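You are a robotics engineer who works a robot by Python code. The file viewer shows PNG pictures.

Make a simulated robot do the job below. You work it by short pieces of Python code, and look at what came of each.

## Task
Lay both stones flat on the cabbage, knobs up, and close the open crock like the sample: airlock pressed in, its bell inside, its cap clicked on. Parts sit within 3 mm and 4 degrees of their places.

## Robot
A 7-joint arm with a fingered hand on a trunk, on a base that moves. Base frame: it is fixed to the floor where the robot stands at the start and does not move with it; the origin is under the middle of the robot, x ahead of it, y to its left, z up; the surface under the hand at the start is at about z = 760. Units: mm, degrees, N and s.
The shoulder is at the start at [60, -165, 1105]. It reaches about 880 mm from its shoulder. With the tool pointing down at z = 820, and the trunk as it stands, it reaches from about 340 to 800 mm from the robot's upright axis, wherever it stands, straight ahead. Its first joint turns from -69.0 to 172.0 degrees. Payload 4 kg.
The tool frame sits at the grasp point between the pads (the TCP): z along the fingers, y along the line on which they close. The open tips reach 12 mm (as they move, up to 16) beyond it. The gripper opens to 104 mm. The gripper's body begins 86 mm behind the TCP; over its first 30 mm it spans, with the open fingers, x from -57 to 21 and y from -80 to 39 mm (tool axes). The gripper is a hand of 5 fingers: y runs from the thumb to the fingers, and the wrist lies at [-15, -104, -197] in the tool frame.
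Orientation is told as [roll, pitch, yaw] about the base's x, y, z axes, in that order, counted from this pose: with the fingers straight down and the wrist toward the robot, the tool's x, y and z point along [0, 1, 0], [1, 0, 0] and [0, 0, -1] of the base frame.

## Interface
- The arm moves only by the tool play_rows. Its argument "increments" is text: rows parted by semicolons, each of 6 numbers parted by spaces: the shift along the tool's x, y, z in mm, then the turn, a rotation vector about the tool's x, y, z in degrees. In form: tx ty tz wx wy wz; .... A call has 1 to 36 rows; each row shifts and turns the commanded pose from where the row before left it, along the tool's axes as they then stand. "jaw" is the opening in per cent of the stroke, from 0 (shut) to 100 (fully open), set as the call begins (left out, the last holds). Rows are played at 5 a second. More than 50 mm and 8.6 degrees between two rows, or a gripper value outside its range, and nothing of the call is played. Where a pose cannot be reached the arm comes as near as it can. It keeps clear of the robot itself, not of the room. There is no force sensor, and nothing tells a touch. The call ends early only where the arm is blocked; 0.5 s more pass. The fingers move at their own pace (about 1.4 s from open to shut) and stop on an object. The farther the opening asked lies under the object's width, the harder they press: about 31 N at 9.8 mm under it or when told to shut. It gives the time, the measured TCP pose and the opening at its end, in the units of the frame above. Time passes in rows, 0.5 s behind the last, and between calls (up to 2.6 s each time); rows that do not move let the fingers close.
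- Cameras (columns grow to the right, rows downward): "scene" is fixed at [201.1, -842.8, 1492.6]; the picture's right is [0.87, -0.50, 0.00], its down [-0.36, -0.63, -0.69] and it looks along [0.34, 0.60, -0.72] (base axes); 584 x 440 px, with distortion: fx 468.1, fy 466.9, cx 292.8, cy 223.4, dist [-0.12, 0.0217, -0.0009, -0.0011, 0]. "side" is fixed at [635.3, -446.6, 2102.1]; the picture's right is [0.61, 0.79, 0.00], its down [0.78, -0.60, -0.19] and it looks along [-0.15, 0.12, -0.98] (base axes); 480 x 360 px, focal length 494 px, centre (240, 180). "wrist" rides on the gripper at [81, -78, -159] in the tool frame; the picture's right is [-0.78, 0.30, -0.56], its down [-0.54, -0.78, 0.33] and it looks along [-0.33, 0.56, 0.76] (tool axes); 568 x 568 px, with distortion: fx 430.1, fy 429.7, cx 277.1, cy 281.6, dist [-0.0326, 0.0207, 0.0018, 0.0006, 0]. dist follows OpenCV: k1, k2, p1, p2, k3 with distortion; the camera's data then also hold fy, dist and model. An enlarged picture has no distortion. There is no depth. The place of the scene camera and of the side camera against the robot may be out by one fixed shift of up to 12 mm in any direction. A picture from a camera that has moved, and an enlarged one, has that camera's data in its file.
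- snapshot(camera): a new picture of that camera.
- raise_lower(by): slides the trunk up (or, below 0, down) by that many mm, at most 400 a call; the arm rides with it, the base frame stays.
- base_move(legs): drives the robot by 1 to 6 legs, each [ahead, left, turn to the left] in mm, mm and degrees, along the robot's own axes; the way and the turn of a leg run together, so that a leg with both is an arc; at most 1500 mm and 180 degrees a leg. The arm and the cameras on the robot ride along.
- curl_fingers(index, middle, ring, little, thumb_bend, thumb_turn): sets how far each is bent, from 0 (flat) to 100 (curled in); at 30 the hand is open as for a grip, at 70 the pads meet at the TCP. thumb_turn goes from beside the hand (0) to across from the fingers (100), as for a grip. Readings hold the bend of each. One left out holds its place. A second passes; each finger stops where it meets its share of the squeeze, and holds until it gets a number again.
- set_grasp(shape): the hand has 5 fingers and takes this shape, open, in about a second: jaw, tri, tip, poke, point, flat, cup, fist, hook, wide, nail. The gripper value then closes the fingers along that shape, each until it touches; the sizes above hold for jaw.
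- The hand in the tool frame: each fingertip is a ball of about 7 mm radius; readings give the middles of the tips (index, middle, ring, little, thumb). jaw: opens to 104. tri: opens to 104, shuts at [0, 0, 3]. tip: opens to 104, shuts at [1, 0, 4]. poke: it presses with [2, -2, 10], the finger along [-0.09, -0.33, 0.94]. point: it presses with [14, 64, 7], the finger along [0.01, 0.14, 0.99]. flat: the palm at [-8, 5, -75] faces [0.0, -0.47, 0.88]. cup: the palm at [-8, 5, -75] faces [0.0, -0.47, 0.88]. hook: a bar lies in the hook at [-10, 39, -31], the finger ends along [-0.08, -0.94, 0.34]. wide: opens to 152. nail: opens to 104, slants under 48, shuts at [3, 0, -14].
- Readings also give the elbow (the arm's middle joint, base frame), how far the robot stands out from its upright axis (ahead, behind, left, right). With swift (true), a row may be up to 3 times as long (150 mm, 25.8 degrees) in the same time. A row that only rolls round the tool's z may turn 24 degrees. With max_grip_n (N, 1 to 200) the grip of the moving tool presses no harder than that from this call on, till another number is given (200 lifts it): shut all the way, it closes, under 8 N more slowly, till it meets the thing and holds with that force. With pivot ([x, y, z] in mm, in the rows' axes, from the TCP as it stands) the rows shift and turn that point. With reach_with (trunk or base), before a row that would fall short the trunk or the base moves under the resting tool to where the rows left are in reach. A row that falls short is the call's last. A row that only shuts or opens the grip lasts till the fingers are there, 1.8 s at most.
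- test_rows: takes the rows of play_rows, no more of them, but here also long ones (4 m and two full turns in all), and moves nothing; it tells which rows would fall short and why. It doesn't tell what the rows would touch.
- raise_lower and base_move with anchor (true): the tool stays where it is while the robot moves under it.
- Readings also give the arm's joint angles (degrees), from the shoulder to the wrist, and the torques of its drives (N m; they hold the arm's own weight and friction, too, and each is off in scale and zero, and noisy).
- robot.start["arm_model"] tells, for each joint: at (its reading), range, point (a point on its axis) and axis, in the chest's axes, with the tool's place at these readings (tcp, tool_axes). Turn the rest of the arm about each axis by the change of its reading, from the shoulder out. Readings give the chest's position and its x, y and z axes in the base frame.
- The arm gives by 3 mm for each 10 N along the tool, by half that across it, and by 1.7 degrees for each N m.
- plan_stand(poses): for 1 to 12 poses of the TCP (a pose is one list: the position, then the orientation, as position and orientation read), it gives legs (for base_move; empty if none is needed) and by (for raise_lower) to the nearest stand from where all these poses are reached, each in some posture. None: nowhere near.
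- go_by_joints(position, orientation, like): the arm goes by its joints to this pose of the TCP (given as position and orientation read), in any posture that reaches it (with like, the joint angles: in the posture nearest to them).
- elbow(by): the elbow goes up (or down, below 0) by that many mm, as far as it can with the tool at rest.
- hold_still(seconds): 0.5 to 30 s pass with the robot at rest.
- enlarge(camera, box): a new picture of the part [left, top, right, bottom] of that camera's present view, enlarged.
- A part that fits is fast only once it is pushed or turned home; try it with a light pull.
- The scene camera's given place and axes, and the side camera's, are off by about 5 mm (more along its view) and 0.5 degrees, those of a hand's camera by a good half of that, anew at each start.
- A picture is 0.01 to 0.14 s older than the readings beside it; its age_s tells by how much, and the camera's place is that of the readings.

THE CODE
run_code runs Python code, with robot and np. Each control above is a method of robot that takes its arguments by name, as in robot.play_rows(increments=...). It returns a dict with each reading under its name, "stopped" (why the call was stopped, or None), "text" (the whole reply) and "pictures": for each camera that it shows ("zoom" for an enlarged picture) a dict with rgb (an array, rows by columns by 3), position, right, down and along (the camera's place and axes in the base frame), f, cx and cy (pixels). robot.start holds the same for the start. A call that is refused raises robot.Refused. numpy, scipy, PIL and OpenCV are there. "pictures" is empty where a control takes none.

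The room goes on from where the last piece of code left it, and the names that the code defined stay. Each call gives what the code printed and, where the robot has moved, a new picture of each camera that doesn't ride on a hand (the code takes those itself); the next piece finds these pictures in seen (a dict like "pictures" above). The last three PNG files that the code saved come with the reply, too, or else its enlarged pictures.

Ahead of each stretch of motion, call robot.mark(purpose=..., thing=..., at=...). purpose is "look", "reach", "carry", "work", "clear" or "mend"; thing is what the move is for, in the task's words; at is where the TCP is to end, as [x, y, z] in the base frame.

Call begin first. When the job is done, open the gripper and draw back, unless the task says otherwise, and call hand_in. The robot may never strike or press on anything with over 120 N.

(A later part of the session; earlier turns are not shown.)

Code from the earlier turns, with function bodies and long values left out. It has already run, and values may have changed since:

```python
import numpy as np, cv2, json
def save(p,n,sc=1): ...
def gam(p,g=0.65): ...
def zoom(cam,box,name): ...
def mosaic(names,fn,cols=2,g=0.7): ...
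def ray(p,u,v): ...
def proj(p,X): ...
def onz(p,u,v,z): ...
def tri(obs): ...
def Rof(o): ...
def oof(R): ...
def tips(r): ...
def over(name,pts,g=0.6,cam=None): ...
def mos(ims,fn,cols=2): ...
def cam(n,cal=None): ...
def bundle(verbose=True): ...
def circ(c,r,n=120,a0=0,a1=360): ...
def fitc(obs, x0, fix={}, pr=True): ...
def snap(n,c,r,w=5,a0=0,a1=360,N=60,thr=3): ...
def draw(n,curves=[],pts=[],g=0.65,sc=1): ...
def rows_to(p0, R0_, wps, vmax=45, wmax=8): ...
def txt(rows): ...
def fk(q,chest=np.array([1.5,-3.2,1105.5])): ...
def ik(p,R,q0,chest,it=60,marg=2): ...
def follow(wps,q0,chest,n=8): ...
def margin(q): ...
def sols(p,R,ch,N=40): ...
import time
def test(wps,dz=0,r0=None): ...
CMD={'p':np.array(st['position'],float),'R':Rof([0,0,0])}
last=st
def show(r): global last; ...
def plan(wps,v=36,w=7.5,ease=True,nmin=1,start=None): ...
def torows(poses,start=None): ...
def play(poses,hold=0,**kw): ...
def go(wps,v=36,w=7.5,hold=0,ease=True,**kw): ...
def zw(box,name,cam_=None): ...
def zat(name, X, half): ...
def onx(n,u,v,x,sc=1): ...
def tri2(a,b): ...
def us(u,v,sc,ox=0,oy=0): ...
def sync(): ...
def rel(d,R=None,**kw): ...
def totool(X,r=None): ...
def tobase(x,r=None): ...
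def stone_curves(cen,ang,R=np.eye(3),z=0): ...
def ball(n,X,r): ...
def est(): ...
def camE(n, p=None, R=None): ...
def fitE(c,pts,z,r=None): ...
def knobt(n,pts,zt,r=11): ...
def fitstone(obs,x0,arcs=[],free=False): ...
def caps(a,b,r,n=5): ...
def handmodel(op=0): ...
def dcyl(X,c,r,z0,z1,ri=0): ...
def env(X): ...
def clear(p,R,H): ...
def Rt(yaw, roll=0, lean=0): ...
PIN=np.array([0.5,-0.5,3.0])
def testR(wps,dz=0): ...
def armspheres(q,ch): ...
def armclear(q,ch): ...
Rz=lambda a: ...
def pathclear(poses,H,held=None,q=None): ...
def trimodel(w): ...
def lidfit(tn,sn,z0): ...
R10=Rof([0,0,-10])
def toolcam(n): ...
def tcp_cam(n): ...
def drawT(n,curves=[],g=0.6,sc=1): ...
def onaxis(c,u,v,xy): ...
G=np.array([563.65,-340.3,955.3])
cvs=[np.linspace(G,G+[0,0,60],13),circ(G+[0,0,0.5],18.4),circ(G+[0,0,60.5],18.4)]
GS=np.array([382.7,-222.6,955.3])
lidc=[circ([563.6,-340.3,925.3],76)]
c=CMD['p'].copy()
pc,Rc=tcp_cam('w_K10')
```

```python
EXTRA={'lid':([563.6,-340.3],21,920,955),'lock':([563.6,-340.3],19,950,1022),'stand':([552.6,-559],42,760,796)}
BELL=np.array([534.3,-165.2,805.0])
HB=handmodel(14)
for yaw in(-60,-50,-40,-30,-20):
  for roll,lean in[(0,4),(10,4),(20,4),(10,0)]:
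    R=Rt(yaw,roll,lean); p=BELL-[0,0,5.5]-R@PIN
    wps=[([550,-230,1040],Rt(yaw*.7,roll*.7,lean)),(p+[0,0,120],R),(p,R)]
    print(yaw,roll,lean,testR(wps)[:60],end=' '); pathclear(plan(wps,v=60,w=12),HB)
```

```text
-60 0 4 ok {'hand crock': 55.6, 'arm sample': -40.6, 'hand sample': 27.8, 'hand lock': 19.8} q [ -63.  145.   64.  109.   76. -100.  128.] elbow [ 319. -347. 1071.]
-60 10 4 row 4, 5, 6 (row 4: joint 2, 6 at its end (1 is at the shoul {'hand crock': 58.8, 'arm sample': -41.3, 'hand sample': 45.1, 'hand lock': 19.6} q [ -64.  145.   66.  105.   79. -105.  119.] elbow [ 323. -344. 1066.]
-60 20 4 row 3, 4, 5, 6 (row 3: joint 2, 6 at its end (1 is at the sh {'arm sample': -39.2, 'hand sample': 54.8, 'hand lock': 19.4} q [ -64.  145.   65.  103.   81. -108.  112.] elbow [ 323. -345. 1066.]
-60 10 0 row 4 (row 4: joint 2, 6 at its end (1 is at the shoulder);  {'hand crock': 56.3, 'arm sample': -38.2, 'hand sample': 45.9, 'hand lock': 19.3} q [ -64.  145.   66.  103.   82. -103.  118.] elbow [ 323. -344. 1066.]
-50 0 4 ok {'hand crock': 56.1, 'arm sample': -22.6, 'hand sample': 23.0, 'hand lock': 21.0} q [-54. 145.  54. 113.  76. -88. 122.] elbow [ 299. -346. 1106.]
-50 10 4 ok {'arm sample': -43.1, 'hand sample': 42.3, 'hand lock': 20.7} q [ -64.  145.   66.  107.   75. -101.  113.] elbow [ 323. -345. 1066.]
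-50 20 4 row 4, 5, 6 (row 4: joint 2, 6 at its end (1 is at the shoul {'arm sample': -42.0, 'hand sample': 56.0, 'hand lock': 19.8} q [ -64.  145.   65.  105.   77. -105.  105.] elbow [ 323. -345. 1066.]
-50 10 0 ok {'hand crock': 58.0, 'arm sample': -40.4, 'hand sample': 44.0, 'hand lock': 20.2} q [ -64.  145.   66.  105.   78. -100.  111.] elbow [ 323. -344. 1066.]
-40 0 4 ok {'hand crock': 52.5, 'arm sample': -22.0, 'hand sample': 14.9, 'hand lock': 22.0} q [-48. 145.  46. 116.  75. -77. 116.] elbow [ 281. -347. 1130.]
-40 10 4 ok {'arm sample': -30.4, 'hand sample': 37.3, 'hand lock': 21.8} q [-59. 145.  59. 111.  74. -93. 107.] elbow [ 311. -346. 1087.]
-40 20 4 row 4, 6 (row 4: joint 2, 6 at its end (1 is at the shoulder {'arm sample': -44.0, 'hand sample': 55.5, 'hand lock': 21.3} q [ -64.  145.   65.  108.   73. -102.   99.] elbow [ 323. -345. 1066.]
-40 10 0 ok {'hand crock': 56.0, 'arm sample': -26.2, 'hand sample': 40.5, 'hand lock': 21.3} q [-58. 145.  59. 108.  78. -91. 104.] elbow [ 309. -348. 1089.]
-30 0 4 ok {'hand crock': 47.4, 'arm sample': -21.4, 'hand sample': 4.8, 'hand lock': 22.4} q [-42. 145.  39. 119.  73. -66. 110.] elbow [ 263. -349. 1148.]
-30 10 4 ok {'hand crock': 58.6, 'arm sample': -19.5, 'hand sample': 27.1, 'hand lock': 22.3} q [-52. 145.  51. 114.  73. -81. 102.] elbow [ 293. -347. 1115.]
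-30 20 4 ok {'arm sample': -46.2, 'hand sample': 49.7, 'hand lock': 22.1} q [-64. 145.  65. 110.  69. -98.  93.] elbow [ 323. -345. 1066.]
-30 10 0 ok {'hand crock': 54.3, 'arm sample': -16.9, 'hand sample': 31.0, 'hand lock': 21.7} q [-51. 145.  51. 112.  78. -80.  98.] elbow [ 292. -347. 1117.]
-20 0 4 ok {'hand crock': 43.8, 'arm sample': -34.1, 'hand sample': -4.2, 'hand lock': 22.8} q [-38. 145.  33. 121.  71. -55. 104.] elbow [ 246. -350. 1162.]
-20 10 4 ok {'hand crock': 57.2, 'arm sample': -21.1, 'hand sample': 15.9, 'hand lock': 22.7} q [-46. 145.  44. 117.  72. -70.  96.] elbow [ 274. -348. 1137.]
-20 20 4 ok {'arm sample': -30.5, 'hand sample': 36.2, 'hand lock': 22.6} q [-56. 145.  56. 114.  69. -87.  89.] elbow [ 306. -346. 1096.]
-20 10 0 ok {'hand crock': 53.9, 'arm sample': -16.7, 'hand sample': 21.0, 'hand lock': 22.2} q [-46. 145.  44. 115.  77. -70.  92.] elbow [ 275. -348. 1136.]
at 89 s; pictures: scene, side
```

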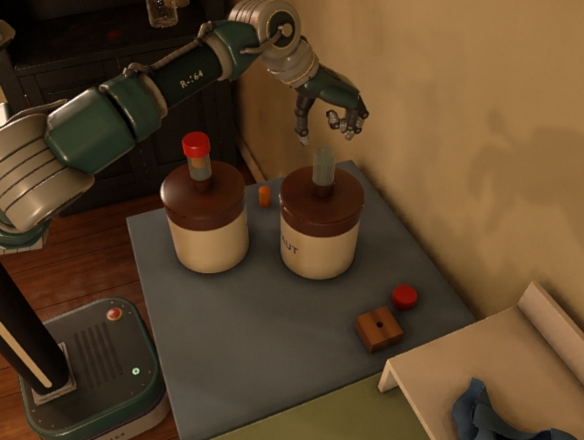

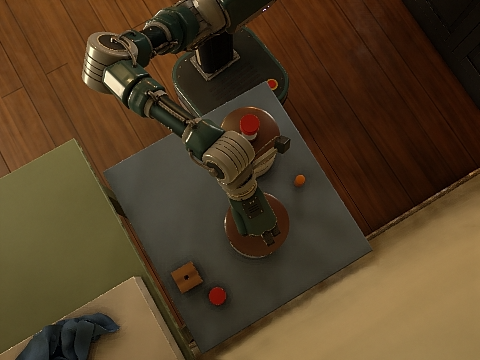

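```python
def evalpose(p,R,ch,q0):
    q,ok=follow([(p+[0,0,230],R)],q0,ch,5)
    q2,ok2=follow([(p,R)],q,ch,4)
    a=armclear(q2,ch); h=clear(p,R,HB)
    ka=min(a,key=a.get); kh=min(h,key=lambda k:h[k][0])
    return ok and ok2,q2,(ka,a[ka]),(kh,h[kh][0])
q0=np.array(last['joint angles']); res=[]
t0=time.time()
for dz in(0,80,160,220):
  ch=np.array(last['chest position'])+[0,0,dz]
  q1,_=follow([(CMD['p'],CMD['R'])],q0,ch,6)
  for yaw in range(-60,81,15):
    for roll in(-30,-15,0,15,30):
      R=Rt(yaw,roll,3); p=BELL-[0,0,5.5]-R@PIN
      if min(v[0] for v in clear(p,R,HB).values())<8: continue
      ok,q,a,h=evalpose(p,R,ch,q1)
      if ok: res.append((min(a[1],h[1]),dz,yaw,roll,a,h,q.round(0),fk(q,ch)[2][3].round(0)))
res.sort(key=lambda r:-r[0])
for r in res[:25]: print(*r)
print(time.time()-t0)
```

```text
-10.0 80 -45 0 ('sample', -10.0) ('sample', 21.0) [-62. 145.  49. 115.  66. -80. 126.] [ 319. -347. 1150.]
-12.6 80 -15 15 ('sample', -12.6) ('sample', 21.5) [-60. 145.  46. 117.  60. -73.  97.] [ 314. -348. 1159.]
-29.4 0 -15 15 ('sample', -29.4) ('sample', 21.5) [-51. 143.  50. 117.  70. -76.  88.] [ 284. -358. 1114.]
-30.1 0 -45 0 ('sample', -30.1) ('sample', 21.0) [-57. 141.  58. 114.  73. -88. 117.] [ 296. -365. 1089.]
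-34.7 0 0 30 ('sample', -34.7) ('sample', 30.2) [-55. 144.  54. 119.  62. -81.  73.] [ 299. -351. 1100.]
9.665482521057129
at 89 s; pictures: none, as the robot has not moved
```

```python
res=[]
ch0=np.array(last['chest position'])
for dz in(0,70):
  ch=ch0+[0,0,dz]; q1,_=follow([(CMD['p'],CMD['R'])],q0,ch,6)
  for yaw in range(10,71,10):
    for roll in(-20,-10,0,10):
     for lean in(-8,0):
      R=Rt(yaw,roll,lean); p=BELL-[0,0,5.5]-R@PIN
      if min(v[0] for v in clear(p,R,HB).values())<0: continue
      ok,q,a,h=evalpose(p,R,ch,q1)
      res.append((min(a[1],h[1]),ok,dz,yaw,roll,lean,a,h,q.round(0),fk(q,ch)[2][3].round(0)))
res.sort(key=lambda r:-r[0])
for r in res[:12]: print(*r)
res=[]
for dy in(120,180,240):
 for dz in(0,80):
  ch=ch0+[0,dy,dz]; q1,_=follow([(CMD['p'],CMD['R'])],q0,ch,6)
  for yaw in(-60,-45,-30,-15):
    for roll in(0,10,20):
      R=Rt(yaw,roll,3); p=BELL-[0,0,5.5]-R@PIN
      if min(v[0] for v in clear(p,R,HB).values())<10: continue
      ok,q,a,h=evalpose(p,R,ch,q1)
      if ok: res.append((min(a[1],h[1]),dy,dz,yaw,roll,a,h,q.round(0),fk(q,ch)[2][3].round(0)))
res.sort(key=lambda r:-r[0])
for r in res[:14]: print(*r)
c=cam('s_full'); print('cabinet foot',onz(c,62,216,0),onz(c,160,188,0),onz(c,236,165,0))
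c=cam('t_full'); print('cabinet side view',onz(c,415,0,0),onz(c,479,100,0))
print('base',[onz(c,u,v,250).round(0) for u,v in[(175,70),(240,27),(285,75),(280,100),(185,110)]])
```

```text
25.6 True 70 60 0 -8 ('sample', 25.6) ('sample', 28.1) [-57. 132.  42. 100. 126. -40. -31.] [ 267. -407. 1135.]
21.9 True 0 60 0 -8 ('sample', 21.9) ('sample', 28.1) [-50. 132.  45.  99. 129. -49. -31.] [ 250. -409. 1089.]
19.8 True 0 70 0 -8 ('sample', 32.9) ('sample', 19.8) [-53. 132.  48.  95. 133. -54. -43.] [ 258. -408. 1079.]
19.8 True 70 70 0 -8 ('lock', 35.4) ('sample', 19.8) [-60. 132.  46.  97. 130. -45. -45.] [ 273. -407. 1124.]
19.7 True 70 30 -10 -8 ('sample', 20.0) ('crock', 19.7) [-52. 133.  34. 103. 121. -32.   3.] [ 258. -407. 1151.]
16.5 True 0 30 -10 -8 ('sample', 16.5) ('crock', 19.7) [-44. 132.  37. 102. 126. -41.   2.] [ 236. -409. 1104.]
16.5 True 0 40 -10 -8 ('sample', 29.4) ('crock', 16.5) [-48. 131.  41.  98. 131. -46. -12.] [ 244. -412. 1091.]
16.5 True 70 40 -10 -8 ('lock', 30.8) ('crock', 16.5) [-56. 131.  40.  99. 128. -37. -13.] [ 263. -411. 1136.]
15.3 True 70 50 0 0 ('sample', 17.1) ('sample', 15.3) [-53. 128.  38. 106. 119. -28. -20.] [ 244. -426. 1133.]
15.2 True 0 50 0 0 ('sample', 15.2) ('sample', 15.3) [-46. 127.  41. 105. 124. -38. -19.] [ 224. -429. 1084.]
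14.9 True 70 50 0 -8 ('sample', 14.9) ('sample', 31.4) [-53. 133.  38. 103. 120. -35. -16.] [ 263. -403. 1149.]
14.6 True 0 50 -10 -8 ('lock', 19.6) ('crock', 14.6) [-52. 131.  45.  94. 136. -51. -25.] [ 254. -410. 1081.]
56.1 180 80 -45 20 ('sample', 61.1) ('sample', 56.1) [-49. 145.  21. 104.  75. -68. 100.] [ 284. -173. 1199.]
56.1 240 0 -45 20 ('sample', 63.2) ('sample', 56.1) [-36. 140.  15. 101.  80. -67.  84.] [ 229. -139. 1150.]
56.1 240 80 -45 20 ('sample', 87.9) ('sample', 56.1) [-45. 144.  11. 101.  75. -58.  96.] [ 270. -120. 1209.]
55.0 240 80 -60 20 ('sample', 80.3) ('sample', 55.0) [-51. 143.  18.  94.  82. -70. 100.] [ 285. -123. 1187.]
51.5 180 80 -60 20 ('sample', 51.5) ('sample', 55.0) [-55. 144.  29.  97.  81. -79. 105.] [ 299. -176. 1174.]
50.5 180 80 -30 20 ('sample', 65.3) ('sample', 50.5) [-43. 145.  14. 110.  66. -56.  96.] [ 267. -175. 1217.]
50.5 240 0 -30 20 ('sample', 68.6) ('sample', 50.5) [-29. 142.   6. 107.  76. -52.  78.] [ 208. -133. 1171.]
50.5 240 80 -30 20 ('sample', 68.0) ('sample', 50.5) [-41. 141.   7. 107.  64. -50.  91.] [ 248. -137. 1215.]
49.7 240 0 -60 20 ('sample', 49.7) ('sample', 55.0) [-43. 138.  25.  94.  83. -81.  91.] [ 251. -144. 1123.]
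47.0 180 0 -30 20 ('sample', 47.0) ('sample', 50.5) [-33. 142.  17. 110.  75. -61.  83.] [ 224. -189. 1163.]
45.3 180 80 -60 10 ('sample', 61.4) ('sample', 45.3) [-48. 145.  20. 104.  80. -67. 114.] [ 280. -176. 1202.]
45.3 240 0 -60 10 ('sample', 59.6) ('sample', 45.3) [-35. 139.  15. 100.  84. -69.  98.] [ 226. -142. 1149.]
45.3 240 80 -60 10 ('sample', 86.5) ('sample', 45.3) [-44. 144.  10. 100.  80. -59. 109.] [ 266. -123. 1211.]
40.3 120 80 -45 10 ('sample', 42.0) ('sample', 40.3) [-48. 145.  25. 111.  72. -66. 112.] [ 283. -232. 1202.]
cabinet foot [ 30.2 932.9   0. ] [490.2 889.8   0. ] [880.5 866.8   0. ]
cabinet side view [141.2 964.6   0. ] [681.4 863.5   0. ]
base [array([-159., -159.,  250.]), array([-146.,  159.,  250.]), array([126., 173., 250.]), array([196.,  92., 250.]), array([  -1., -227.,  250.])]
at 89 s; pictures: none, as the robot has not moved
```

```python
_as=armspheres
def armspheres(q,ch):
    p,R,pts,axs=fk(q,ch); S=_as(q,ch)
    return np.vstack([S,np.append(pts[5]+axs[5]*52,13),np.append(pts[5]-axs[5]*52,13)])
for yaw,roll,lean in[(50,0,-3),(55,0,-3),(60,0,-3),(55,-3,-2),(50,-4,-2),(55,-2,0),(45,-6,-2),(60,0,-5)]:
    R=Rt(yaw,roll,lean); p=BELL-[0,0,5.5]-R@PIN
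    wps=[([555,-260,1050],Rt(-10+(yaw+10)*.55,roll*.5,lean*.5)),(p+[0,-4,200],Rt(yaw-4,roll,lean)),(p+[0,0,110],R),(p,R)]
    print(yaw,roll,lean,testR(wps)[:60],end=' '); pathclear(plan(wps,v=25,w=8),HB)
```

```text
50 0 -3 ok {'arm crock': 42.5, 'hand crock': 27.5, 'arm sample': 12.0, 'hand sample': 21.3, 'arm lid': 51.3, 'arm lock': 38.7, 'hand lock': 19.2} q [-46. 129.  41. 104. 124. -40. -18.] elbow [ 231. -421. 1091.]
55 0 -3 ok {'arm crock': 39.3, 'hand crock': 24.8, 'arm sample': 18.7, 'hand sample': 18.9, 'arm lid': 43.8, 'arm lock': 31.9, 'hand lock': 19.0} q [-48. 128.  43. 102. 127. -43. -26.] elbow [ 234. -423. 1084.]
60 0 -3 ok {'arm crock': 37.0, 'hand crock': 22.9, 'arm sample': 25.2, 'hand sample': 13.2, 'arm lid': 37.0, 'hand lid': 58.6, 'arm lock': 25.5, 'hand lock': 18.9} q [-50. 128.  45. 100. 130. -45. -33.] elbow [ 238. -423. 1077.]
55 -3 -2 ok {'arm crock': 33.6, 'hand crock': 17.4, 'arm sample': 28.2, 'hand sample': 17.7, 'arm lid': 32.2, 'hand lid': 53.5, 'arm lock': 22.2, 'hand lock': 19.0} q [-50. 127.  45. 100. 131. -44. -29.] elbow [ 236. -426. 1076.]
50 -4 -2 ok {'arm crock': 34.4, 'hand crock': 17.9, 'arm sample': 24.5, 'hand sample': 23.3, 'arm lid': 36.2, 'hand lid': 56.5, 'arm lock': 26.0, 'hand lock': 19.2} q [-48. 128.  43. 102. 129. -42. -22.] elbow [ 233. -426. 1081.]
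55 -2 0 ok {'arm crock': 30.7, 'hand crock': 16.3, 'arm sample': 27.3, 'hand sample': 11.1, 'arm lid': 32.4, 'hand lid': 53.5, 'arm lock': 24.9, 'hand lock': 18.9} q [-50. 126.  44. 102. 130. -42. -29.] elbow [ 230. -431. 1073.]
45 -6 -2 ok {'arm crock': 33.9, 'hand crock': 16.9, 'arm sample': 23.5, 'hand sample': 24.4, 'arm lid': 37.0, 'hand lid': 56.5, 'arm lock': 27.3, 'hand lock': 19.4} q [-47. 128.  41. 102. 128. -41. -16.] elbow [ 230. -426. 1083.]
60 0 -5 ok {'arm crock': 41.0, 'hand crock': 26.7, 'arm sample': 23.4, 'hand sample': 19.1, 'arm lid': 41.9, 'arm lock': 28.1, 'hand lock': 18.9} q [-50. 130.  45. 100. 130. -47. -32.] elbow [ 243. -418. 1082.]
at 89 s; pictures: scene, side
```

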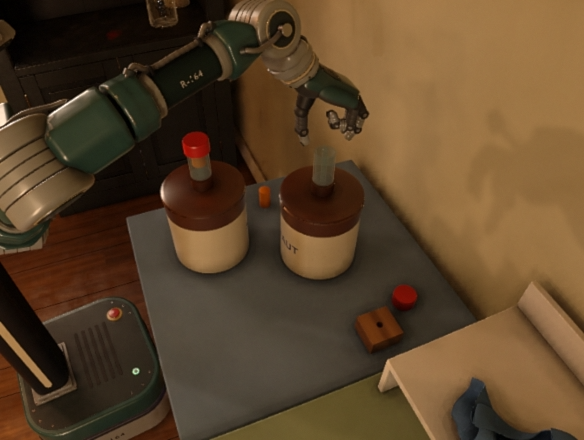

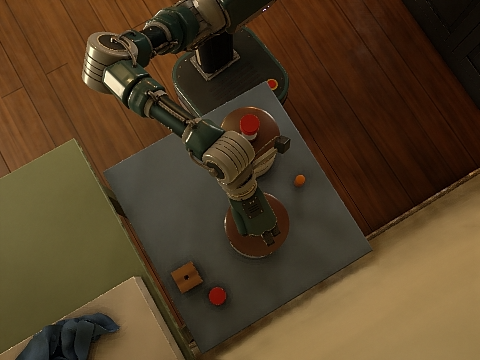

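```python
yaw,roll,lean=52,-3,-1.5
RBl=Rt(yaw,roll,lean); pBl=BELL-[0,0,6]-RBl@PIN
OFF=np.array([-2.0,1.0,-1.0])
wps=[([555,-260,1050],Rt(-10+(yaw+10)*.55,roll*.5,lean*.5)),(pBl-OFF+[0,-4,200],Rt(yaw-4,roll,lean)),(pBl-OFF+[0,0,120],RBl),(pBl-OFF+[0,0,70],RBl)]
robot.mark(purpose='reach',thing='bell',at=pBl.tolist())
show(robot.set_grasp(shape='tip'))
go(wps,v=34,w=7.5,jaw=40)
zw(None,'w_E1'); zat('t_E1',[480,-250,1000],75); zat('s_E1',[480,-250,980],100); pc,Rc=tcp_cam('w_E1'); print(pc,oof(Rc))
q=np.array(last['joint angles']); ch=np.array(last['chest position'])
pathclear(plan([(pBl-OFF,RBl)],v=15),HB)
mos([draw('t_E1',sc=1.8),draw('s_E1',sc=1.5)],'a.png',2)
mos([draw('w_E1',[circ(BELL,12),circ(BELL-[0,0,45],12)],sc=1.7)],'b.png',1)
```

```text
t 89.8 stopped None pos [565.4, -338.9, 1047.9] ori [0.1, 0.1, -10.2] w 94.1
  cmd [ 567.1 -338.5 1049.5] [  0.   0. -10.] bend [33.0, 92.0, 95.0, 96.0, 34.0, 97.0] 
  tips [[0.0, 54.3, 4.1], [-9.0, -3.1, -44.8], [-24.6, -7.7, -55.9], [-36.5, -9.2, -62.1], [-0.3, -58.8, 1.9]] 
  q [-16.5, 136.6, 28.0, 81.5, 117.8, -65.5, 26.3] elbow [147.6, -388.2, 1184.9] chest [1.7, -3.0, 945.1] 
  tq [11.45, 9.0, 5.11, -4.86, -0.3, 0.71, -0.14]
t 93.2 stopped None pos [533.2, -166.4, 871.7] ori [3.2, 1.7, 52.0] w 41.6
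  cmd [ 537.2 -166.1  873. ] [ 3.   1.5 52.1] bend [54.0, 93.0, 95.0, 96.0, 55.0, 100.0] 
  tips [[-0.1, 27.9, 3.1], [-8.7, -3.0, -47.4], [-24.7, -6.9, -55.1], [-35.5, -8.4, -62.1], [-0.9, -29.2, 3.2]] 
  q [-42.3, 127.9, 46.8, 99.3, 131.9, -51.4, -22.2] elbow [216.8, -422.6, 1099.5] chest [2.1, -2.8, 945.1] 
  tq [13.44, 5.85, 6.95, -3.05, 0.3, 0.63, -0.15]
[ 532.5 -165.7  872.2] [ 3.1  1.7 52.1]
{'arm crock': 34.2, 'hand crock': 16.7, 'arm sample': 26.3, 'hand sample': 20.0, 'arm lid': 34.5, 'hand lid': 54.8, 'arm lock': 24.2, 'hand lock': 46.0} q [-49. 127.  44. 101. 129. -43. -24.] elbow [ 233. -428. 1076.]
a.png (876, 664)
b.png (966, 966)
at 93 s; pictures: scene, side, a.png, b.png
```

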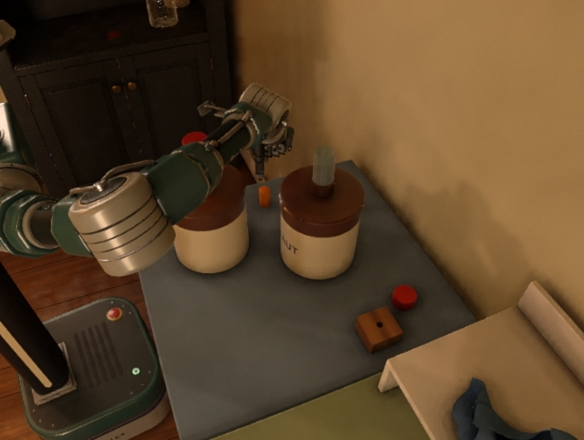

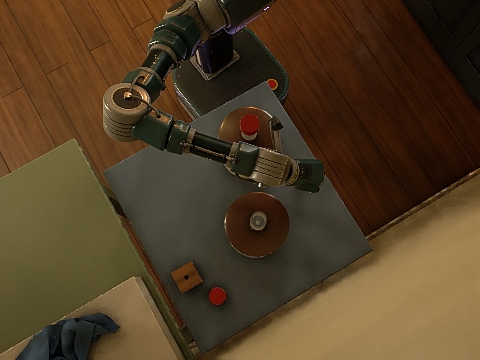

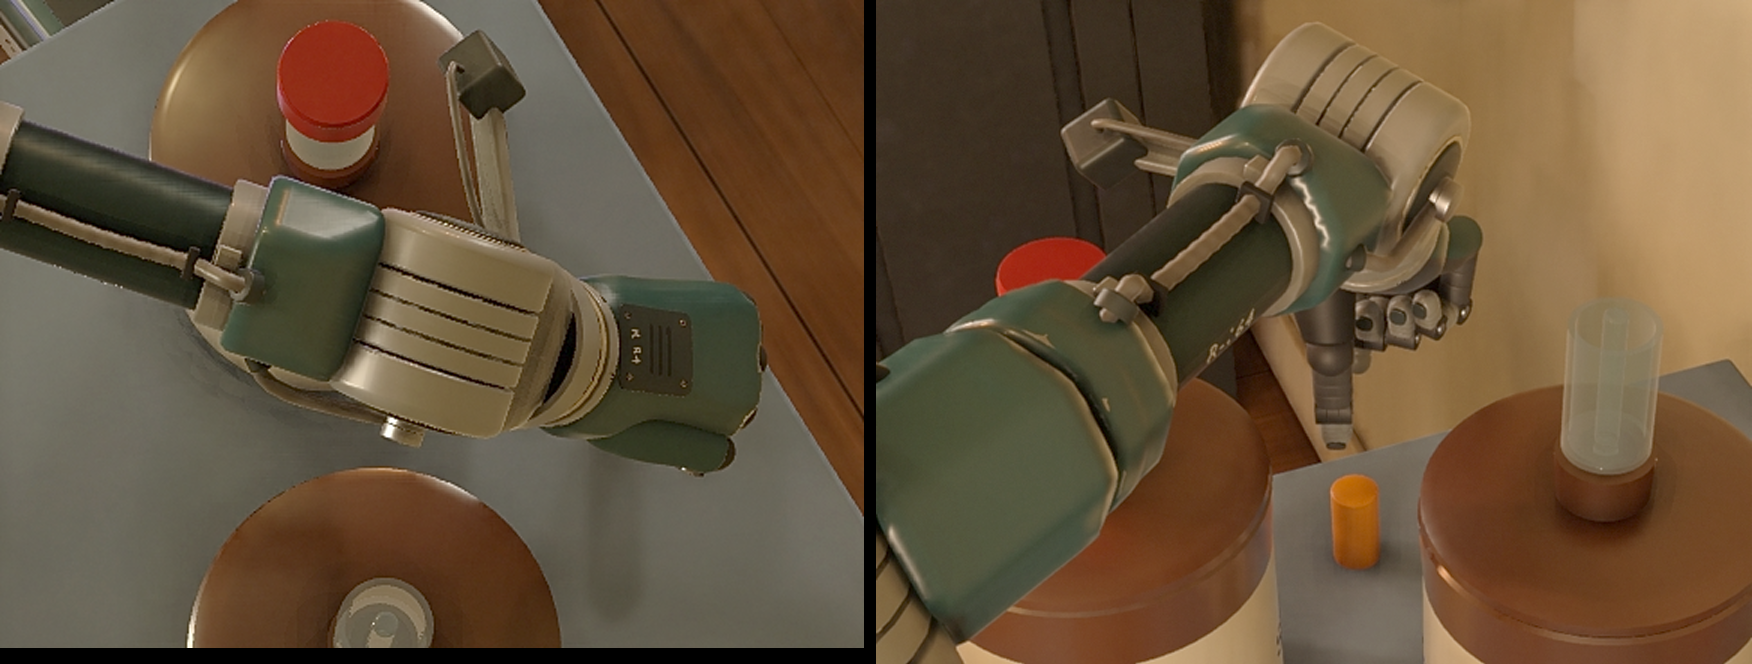

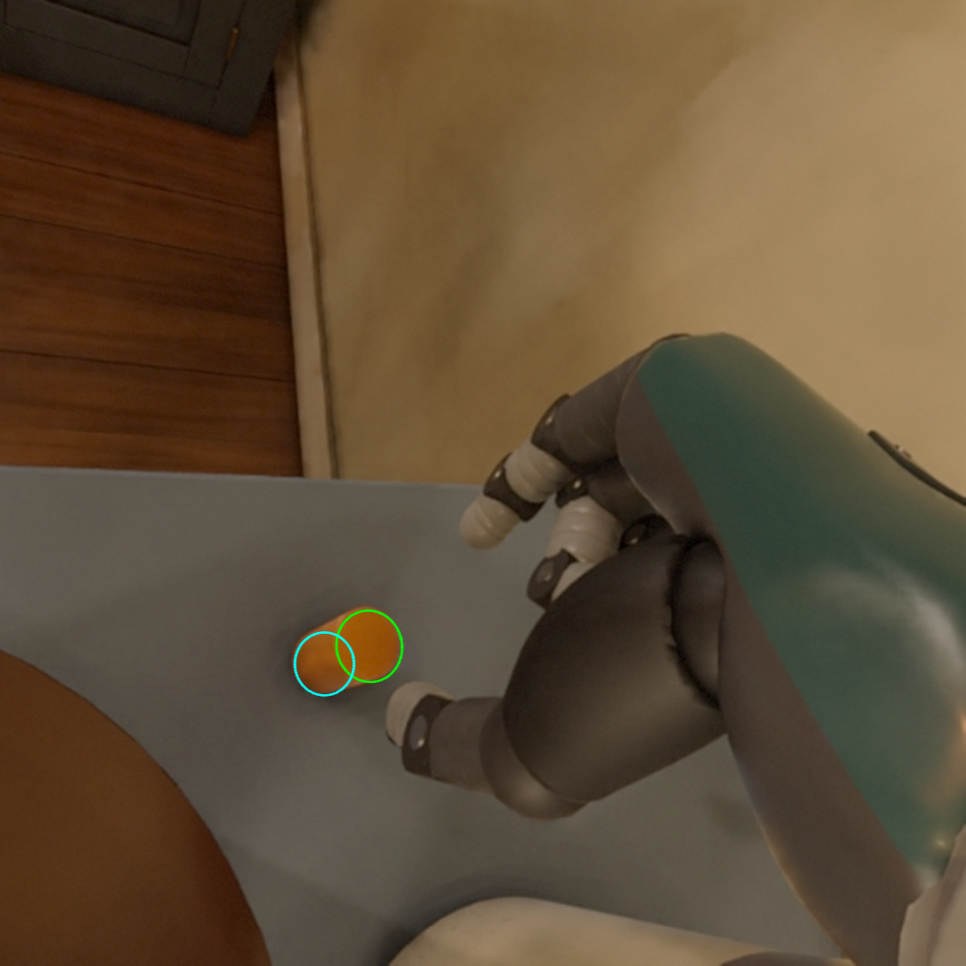

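```python
print(pBl)
go([(pBl+[4.2,0.4,1.0],RBl)],v=16)
zw([170,260,370,460],'w_E2'); pc,Rc=tcp_cam('w_E2'); print(pc,oof(Rc))
zat('t_E2',[480,-250,1000],75); zat('s_E2',BELL+[0,0,10],48)
def circT(cen,r,Rc): return (circ([0,0,0],r))@Rc+cen
up=Rc.T@[0,0,1.]
mos([drawT('w_E2',[circT(PIN+6*up,12,Rc),circT(PIN-39*up,12,Rc)],sc=1.7)],'a.png',1)
mos([draw('t_E2',sc=1.7),draw('s_E2',sc=1.4)],'b.png',2)
```

```text
[ 535.2 -165.1  802. ]
t 94.7 stopped None pos [535.9, -162.2, 802.9] ori [3.2, 1.8, 52.0] w 41.6
  cmd [ 539.4 -164.7  803. ] [ 3.   1.5 52.1] bend [54.0, 93.0, 95.0, 96.0, 55.0, 100.0] 
  tips [[-0.1, 27.9, 3.1], [-8.7, -3.0, -47.4], [-24.7, -6.9, -55.1], [-35.5, -8.4, -62.1], [-0.9, -29.2, 3.2]] 
  q [-48.8, 127.8, 44.0, 102.1, 127.9, -42.3, -22.8] elbow [234.5, -424.8, 1077.5] chest [2.2, -2.8, 945.1] 
  tq [13.92, 5.65, 6.63, -2.9, 0.22, 0.72, -0.18]
[ 535.5 -161.   801.6] [ 3.3  1.7 52. ]
a.png (966, 966)
b.png (818, 620)
at 95 s; pictures: scene, side, a.png, b.png
```

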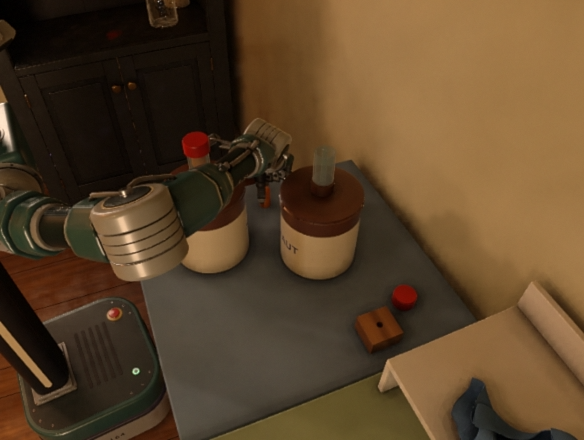

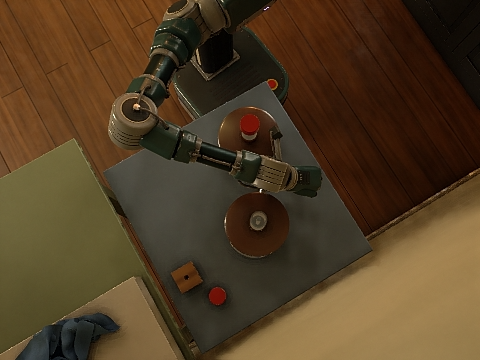

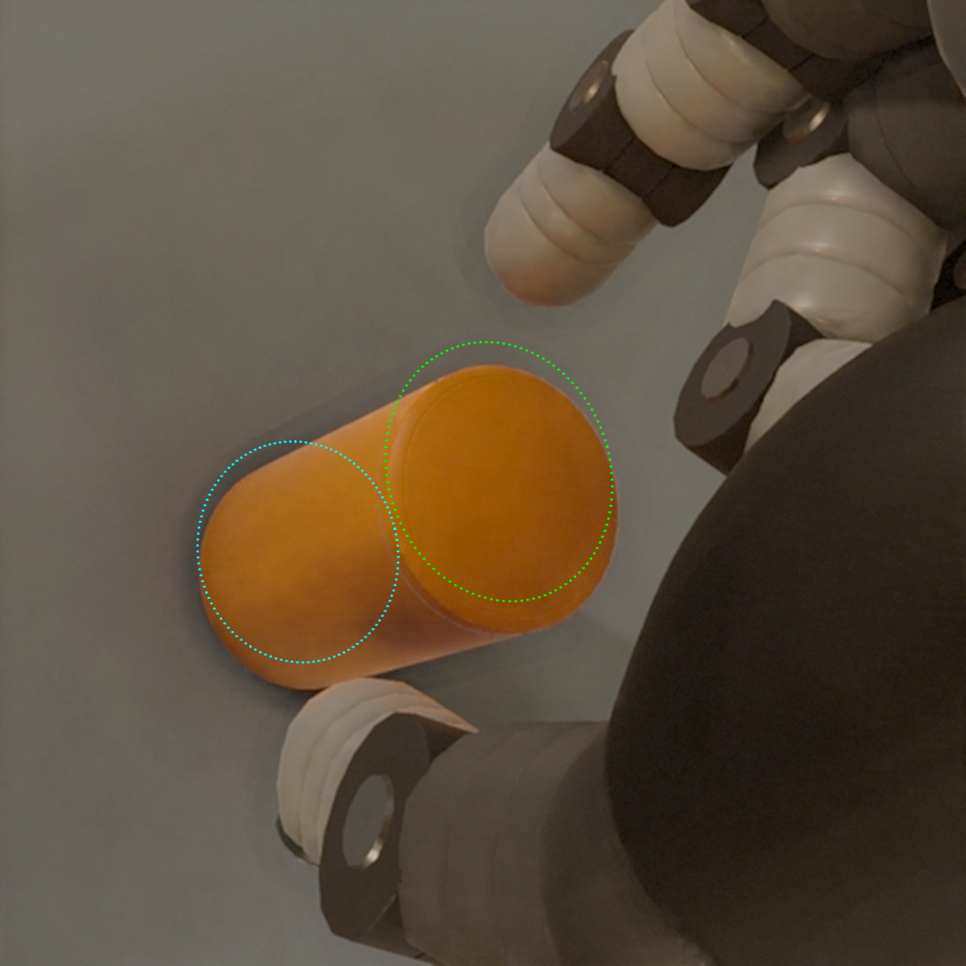

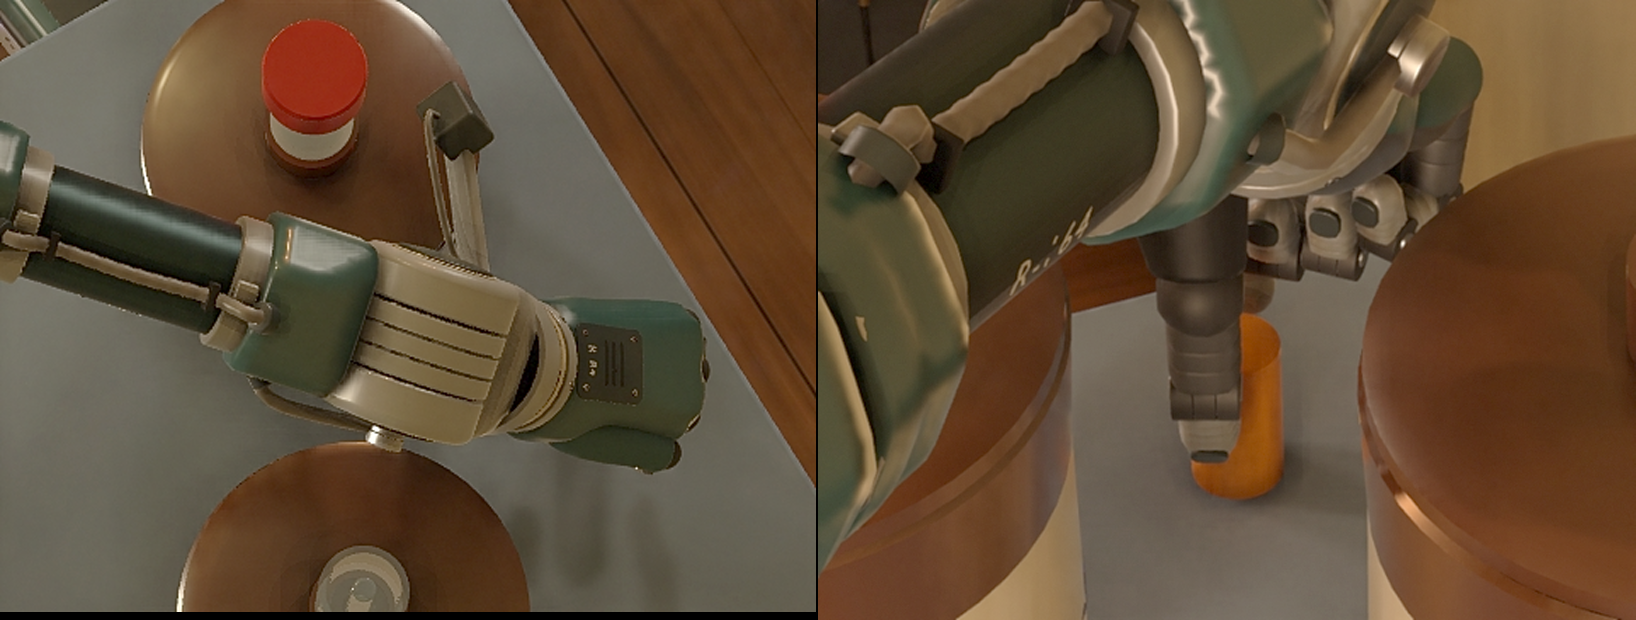

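```python
def camW(n):
    pc,Rc=tcp_cam(n); t=toolcam(n); q=dict(t); q['position']=pc+Rc@t['position']
    for k in('right','down','along'): q[k]=Rc@t[k]
    return q
pts=[us(u,v,1.7) for u,v in[(490,365),(570,398),(618,500),(590,600),(520,632),(430,597),(388,490)]]
b=fitE(camW('w_E2'),pts,804.5); print(b)
pin=pc+Rc@PIN; d=np.array([b[0]-pin[0],b[1]-pin[1],-1.0]); print(pin,d)
rel(d)
play([],hold=4,jaw=14,max_grip_n=12)
zw([170,260,370,460],'w_E3')
robot.mark(purpose='carry',thing='bell',at=[564,-340,1030])
rel([0,0,20],v=7,ease=False)
zw([170,260,370,460],'w_E4'); pc,Rc=tcp_cam('w_E4'); print(pc,oof(Rc))
cvb=[circT(PIN+7*up,12,Rc),circT(PIN-38*up,12,Rc)]
mos([drawT('w_E3',cvb,sc=1.5),drawT('w_E4',cvb,sc=1.5)],'a.png',2)
```

```text
[ 534.5 -163.6  804.5   12.3]
[ 534.6 -161.   798.6] [-0.2 -2.6 -1. ]
t 95.3 stopped None pos [536.7, -165.6, 800.2] ori [3.2, 1.6, 51.9] w 41.6
  cmd [ 539.2 -167.3  802. ] [ 3.   1.5 52.1] bend [54.0, 93.0, 95.0, 96.0, 55.0, 100.0] 
  tips [[-0.1, 27.9, 3.1], [-8.7, -3.0, -47.4], [-24.7, -6.9, -55.1], [-35.5, -8.4, -62.1], [-0.9, -29.2, 3.2]] 
  q [-48.9, 127.3, 44.1, 101.9, 128.0, -42.6, -23.3] elbow [234.5, -427.3, 1077.2] chest [2.1, -2.9, 945.1] 
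  tq [13.67, 5.33, 6.55, -2.97, 0.21, 0.67, -0.17]
t 97.2 stopped None pos [536.8, -165.5, 800.2] ori [3.2, 1.6, 51.9] w 21.5
  cmd [ 539.2 -167.3  802. ] [ 3.   1.5 52.1] bend [63.0, 100.0, 100.0, 100.0, 62.0, 100.0] 
  tips [[-1.1, 16.1, 3.2], [-8.4, -3.2, -58.3], [-25.0, -6.0, -64.4], [-37.2, -6.1, -70.6], [0.4, -17.0, 1.8]] 
  q [-48.9, 127.3, 44.1, 101.9, 128.0, -42.6, -23.3] elbow [234.5, -427.3, 1077.2] chest [2.1, -2.8, 945.1] 
  tq [14.05, 5.29, 6.64, -2.62, 0.22, 0.7, -0.14]
t 98.1 stopped None pos [537.3, -166.7, 819.3] ori [3.0, 1.7, 52.0] w 21.5
  cmd [ 539.2 -167.3  822. ] [ 3.   1.5 52.1] bend [63.0, 100.0, 100.0, 100.0, 62.0, 100.0] 
  tips [[-1.1, 16.1, 3.2], [-7.4, -1.8, -58.4], [-24.9, -5.2, -64.6], [-37.2, -6.1, -70.6], [0.4, -17.0, 1.8]] 
  q [-47.1, 127.3, 45.0, 101.2, 129.0, -45.2, -23.1] elbow [227.7, -427.9, 1081.2] chest [2.0, -2.8, 945.1] 
  tq [13.63, 6.08, 6.6, -2.99, 0.31, 0.61, -0.17]
[ 536.7 -165.5  820.6] [ 3.2  1.7 52. ]
a.png (852, 852)
at 98 s; pictures: scene, side, a.png
```

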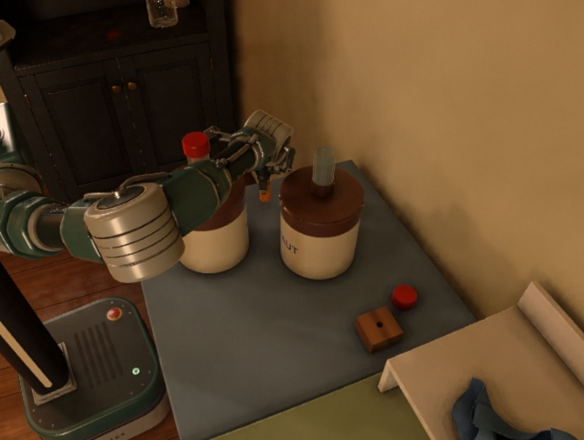

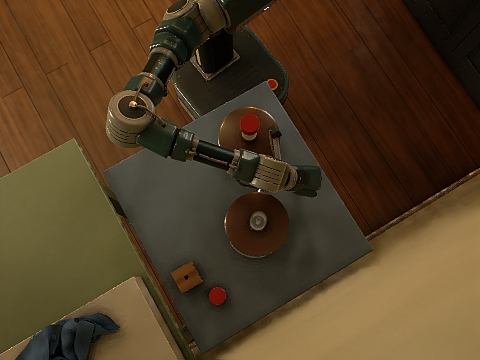

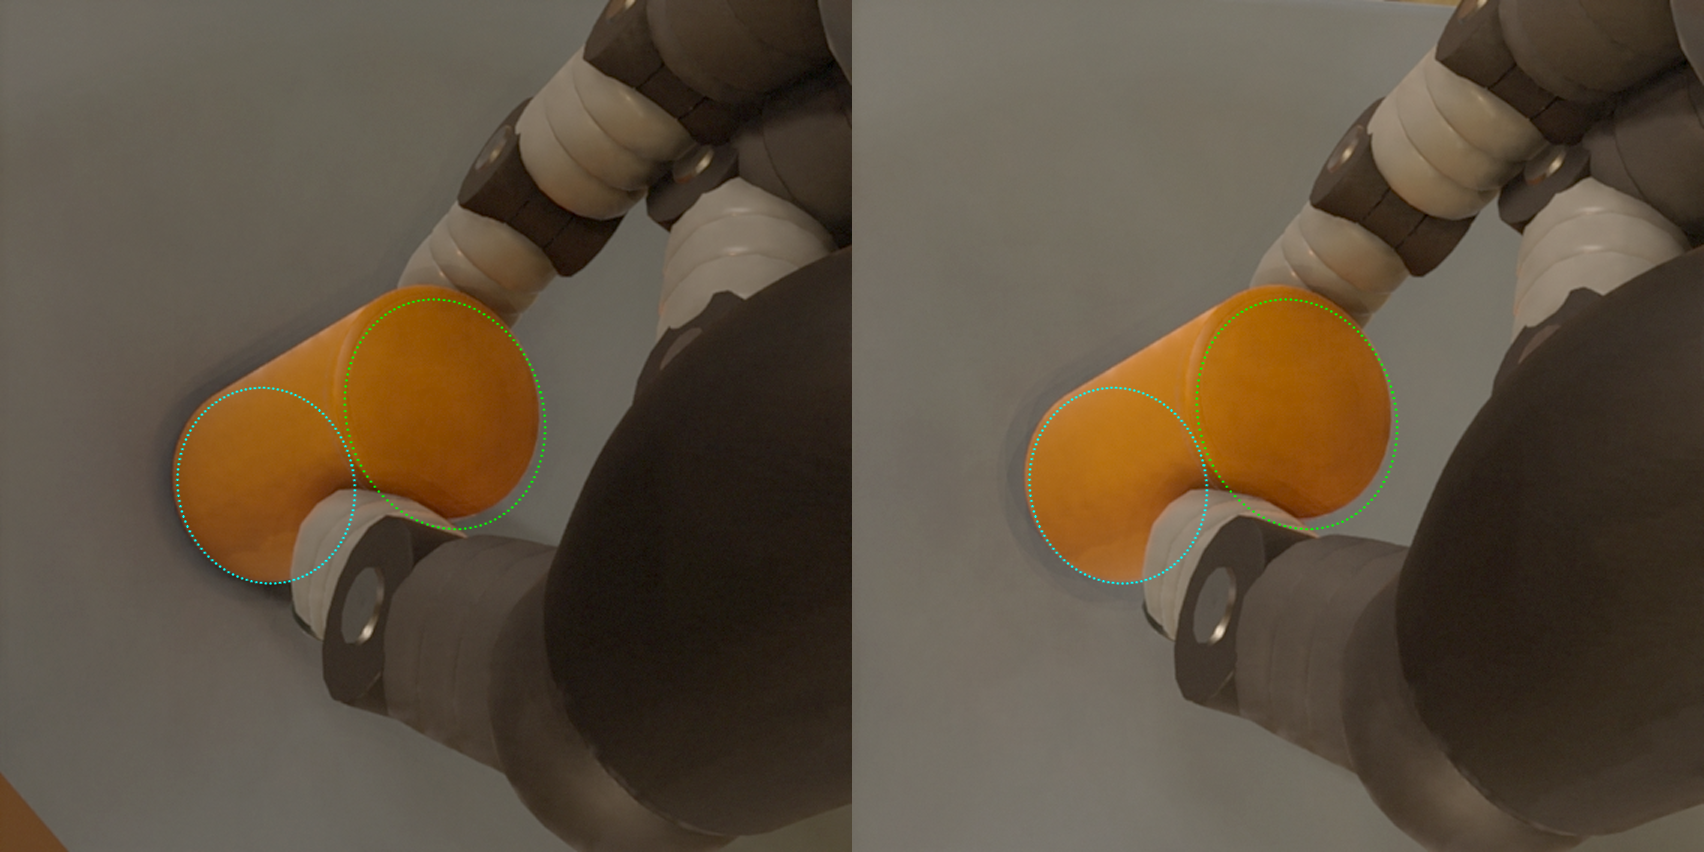

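```python
c=CMD['p'].copy(); RB3=Rt(-5,roll,lean)
T_=np.array([563.6,-340.2,1070.5])-RB3@PIN
wps=[(c+[0,0,90],RBl),(c+[0,-3,200],Rt(yaw-3,roll,lean)),([553,-255,1080],Rt(24,roll,lean)),(T_+[2.5,-1.5,1.5],RB3)]
pathclear(plan(wps,v=30),handmodel(3))
go(wps,v=32,w=7)
zw([130,260,370,480],'w_E5'); pc,Rc=tcp_cam('w_E5'); print(pc,oof(Rc))
zat('s_E5',G+[0,0,85],48)
ax_=[np.linspace(G+[0,0,40],G+[0,0,130],19),circ(G+[0,0,60.5],18.4)]
mos([draw('s_E5',ax_,sc=2)],'a.png',1)
mos([draw('w_E5',ax_,sc=1.7)],'b.png',1)
```

```text
{'hand crock': 37.2, 'arm sample': 29.4, 'hand sample': 20.8, 'arm lock': 21.8, 'hand lock': 41.6} q [-21. 135.  34.  72. 123. -71.  16.] elbow [ 163. -396. 1174.]
t 101.8 stopped None pos [563.3, -340.6, 1074.3] ori [2.7, 1.5, -5.3] w 21.5
  cmd [ 566.6 -342.4 1075. ] [ 3.   1.5 -4.9] bend [63.0, 100.0, 100.0, 100.0, 62.0, 100.0] 
  tips [[-1.1, 16.1, 3.2], [-7.4, -1.8, -58.4], [-24.9, -5.2, -64.6], [-37.2, -6.1, -70.6], [0.7, -16.9, 1.6]] 
  q [-20.5, 134.2, 36.6, 74.0, 120.1, -72.5, 18.3] elbow [160.3, -401.7, 1168.0] chest [1.7, -3.1, 944.9] 
  tq [12.11, 10.26, 5.24, -3.9, -0.29, 0.8, -0.18]
[ 561.5 -341.4 1074.2] [ 2.8  1.5 -5.1]
a.png (1168, 886)
b.png (966, 966)
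at 102 s; pictures: scene, side, a.png, b.png
```

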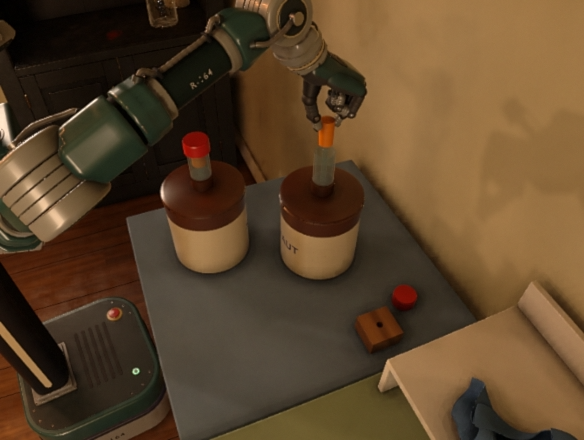

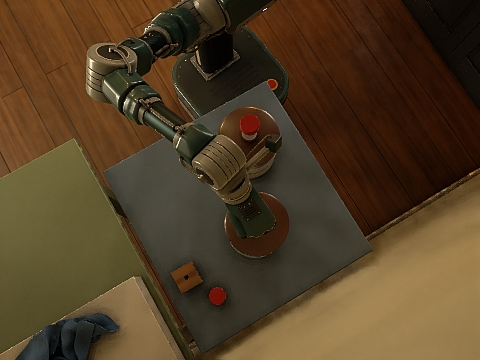

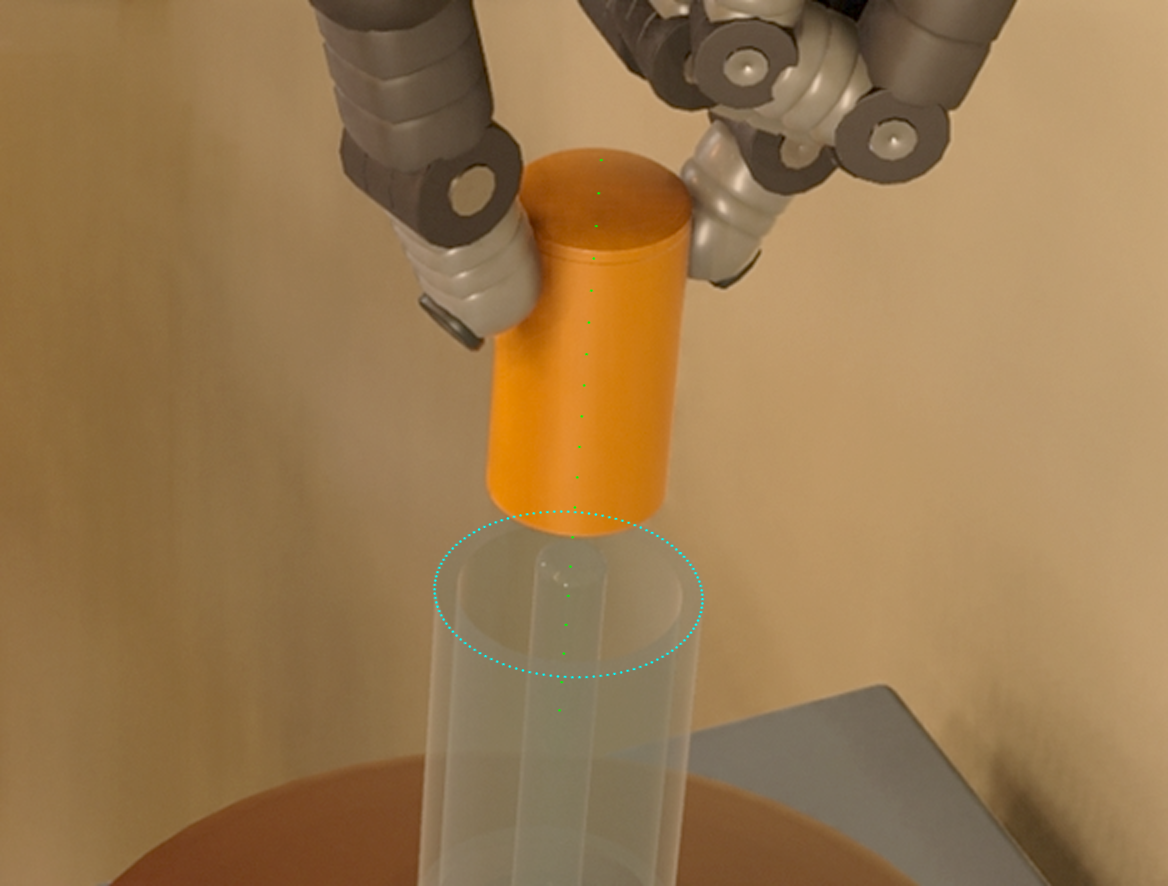

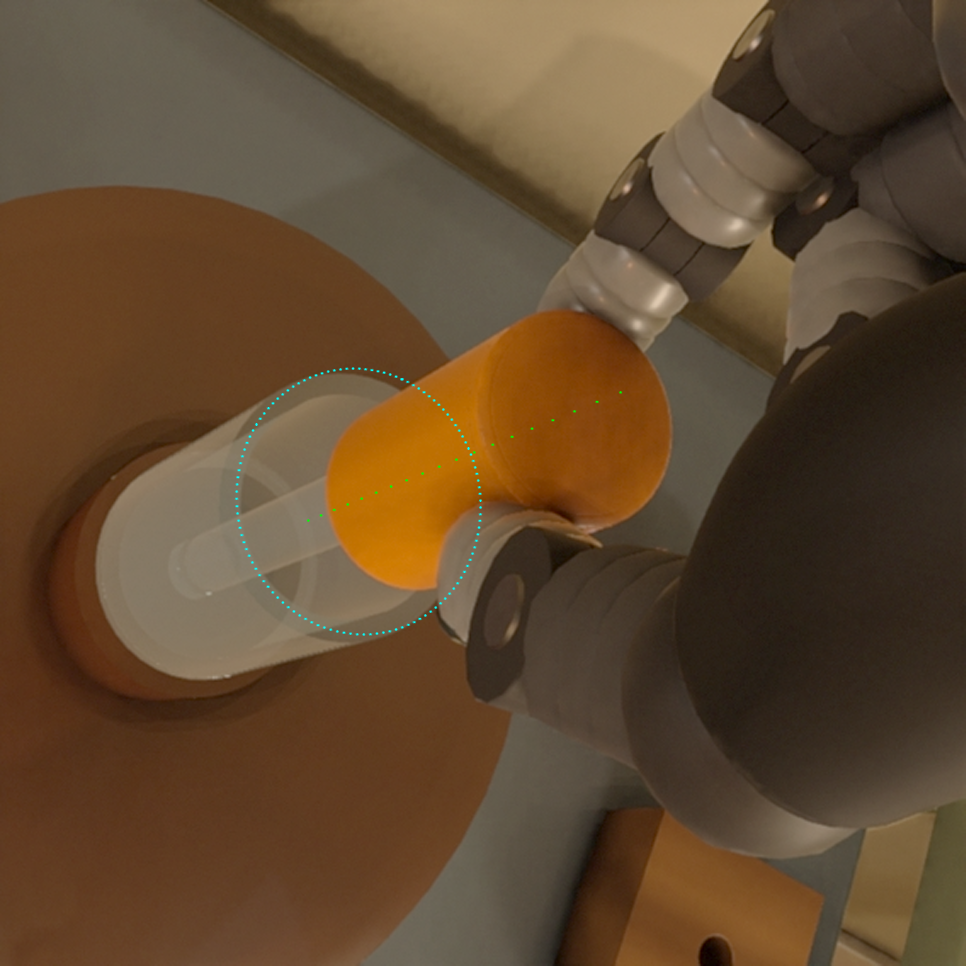

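```python
c=CMD['p'].copy(); sh=np.array([1.1,0.5,0])
go([(c+sh+[0,0,-8],RB3),(c+sh+[0,0,-46.5],RB3)],v=9)
zw([130,260,370,480],'w_E6'); pc,Rc=tcp_cam('w_E6'); print(pc,oof(Rc))
zat('s_E6',G+[0,0,60],48)
mos([draw('s_E6',ax_,sc=1.6),draw('w_E6',ax_,sc=1.3)],'a.png',2)
```

```text
t 103.7 stopped None pos [563.6, -340.0, 1026.4] ori [2.9, 1.6, -5.2] w 21.5
  cmd [ 567.7 -341.9 1028.5] [ 3.   1.5 -4.9] bend [63.0, 100.0, 100.0, 100.0, 62.0, 100.0] 
  tips [[-1.1, 16.1, 3.2], [-7.4, -1.8, -58.4], [-24.9, -5.2, -64.6], [-37.2, -6.1, -70.6], [0.7, -16.9, 1.6]] 
  q [-20.6, 130.5, 34.1, 81.8, 116.5, -67.1, 22.1] elbow [156.6, -416.4, 1153.2] chest [1.8, -3.1, 944.9] 
  tq [12.05, 9.77, 5.44, -3.72, -0.29, 0.79, -0.11]
[ 564.9 -340.  1026.5] [ 3.   1.6 -5.2]
a.png (934, 738)
at 104 s; pictures: scene, side, a.png
```

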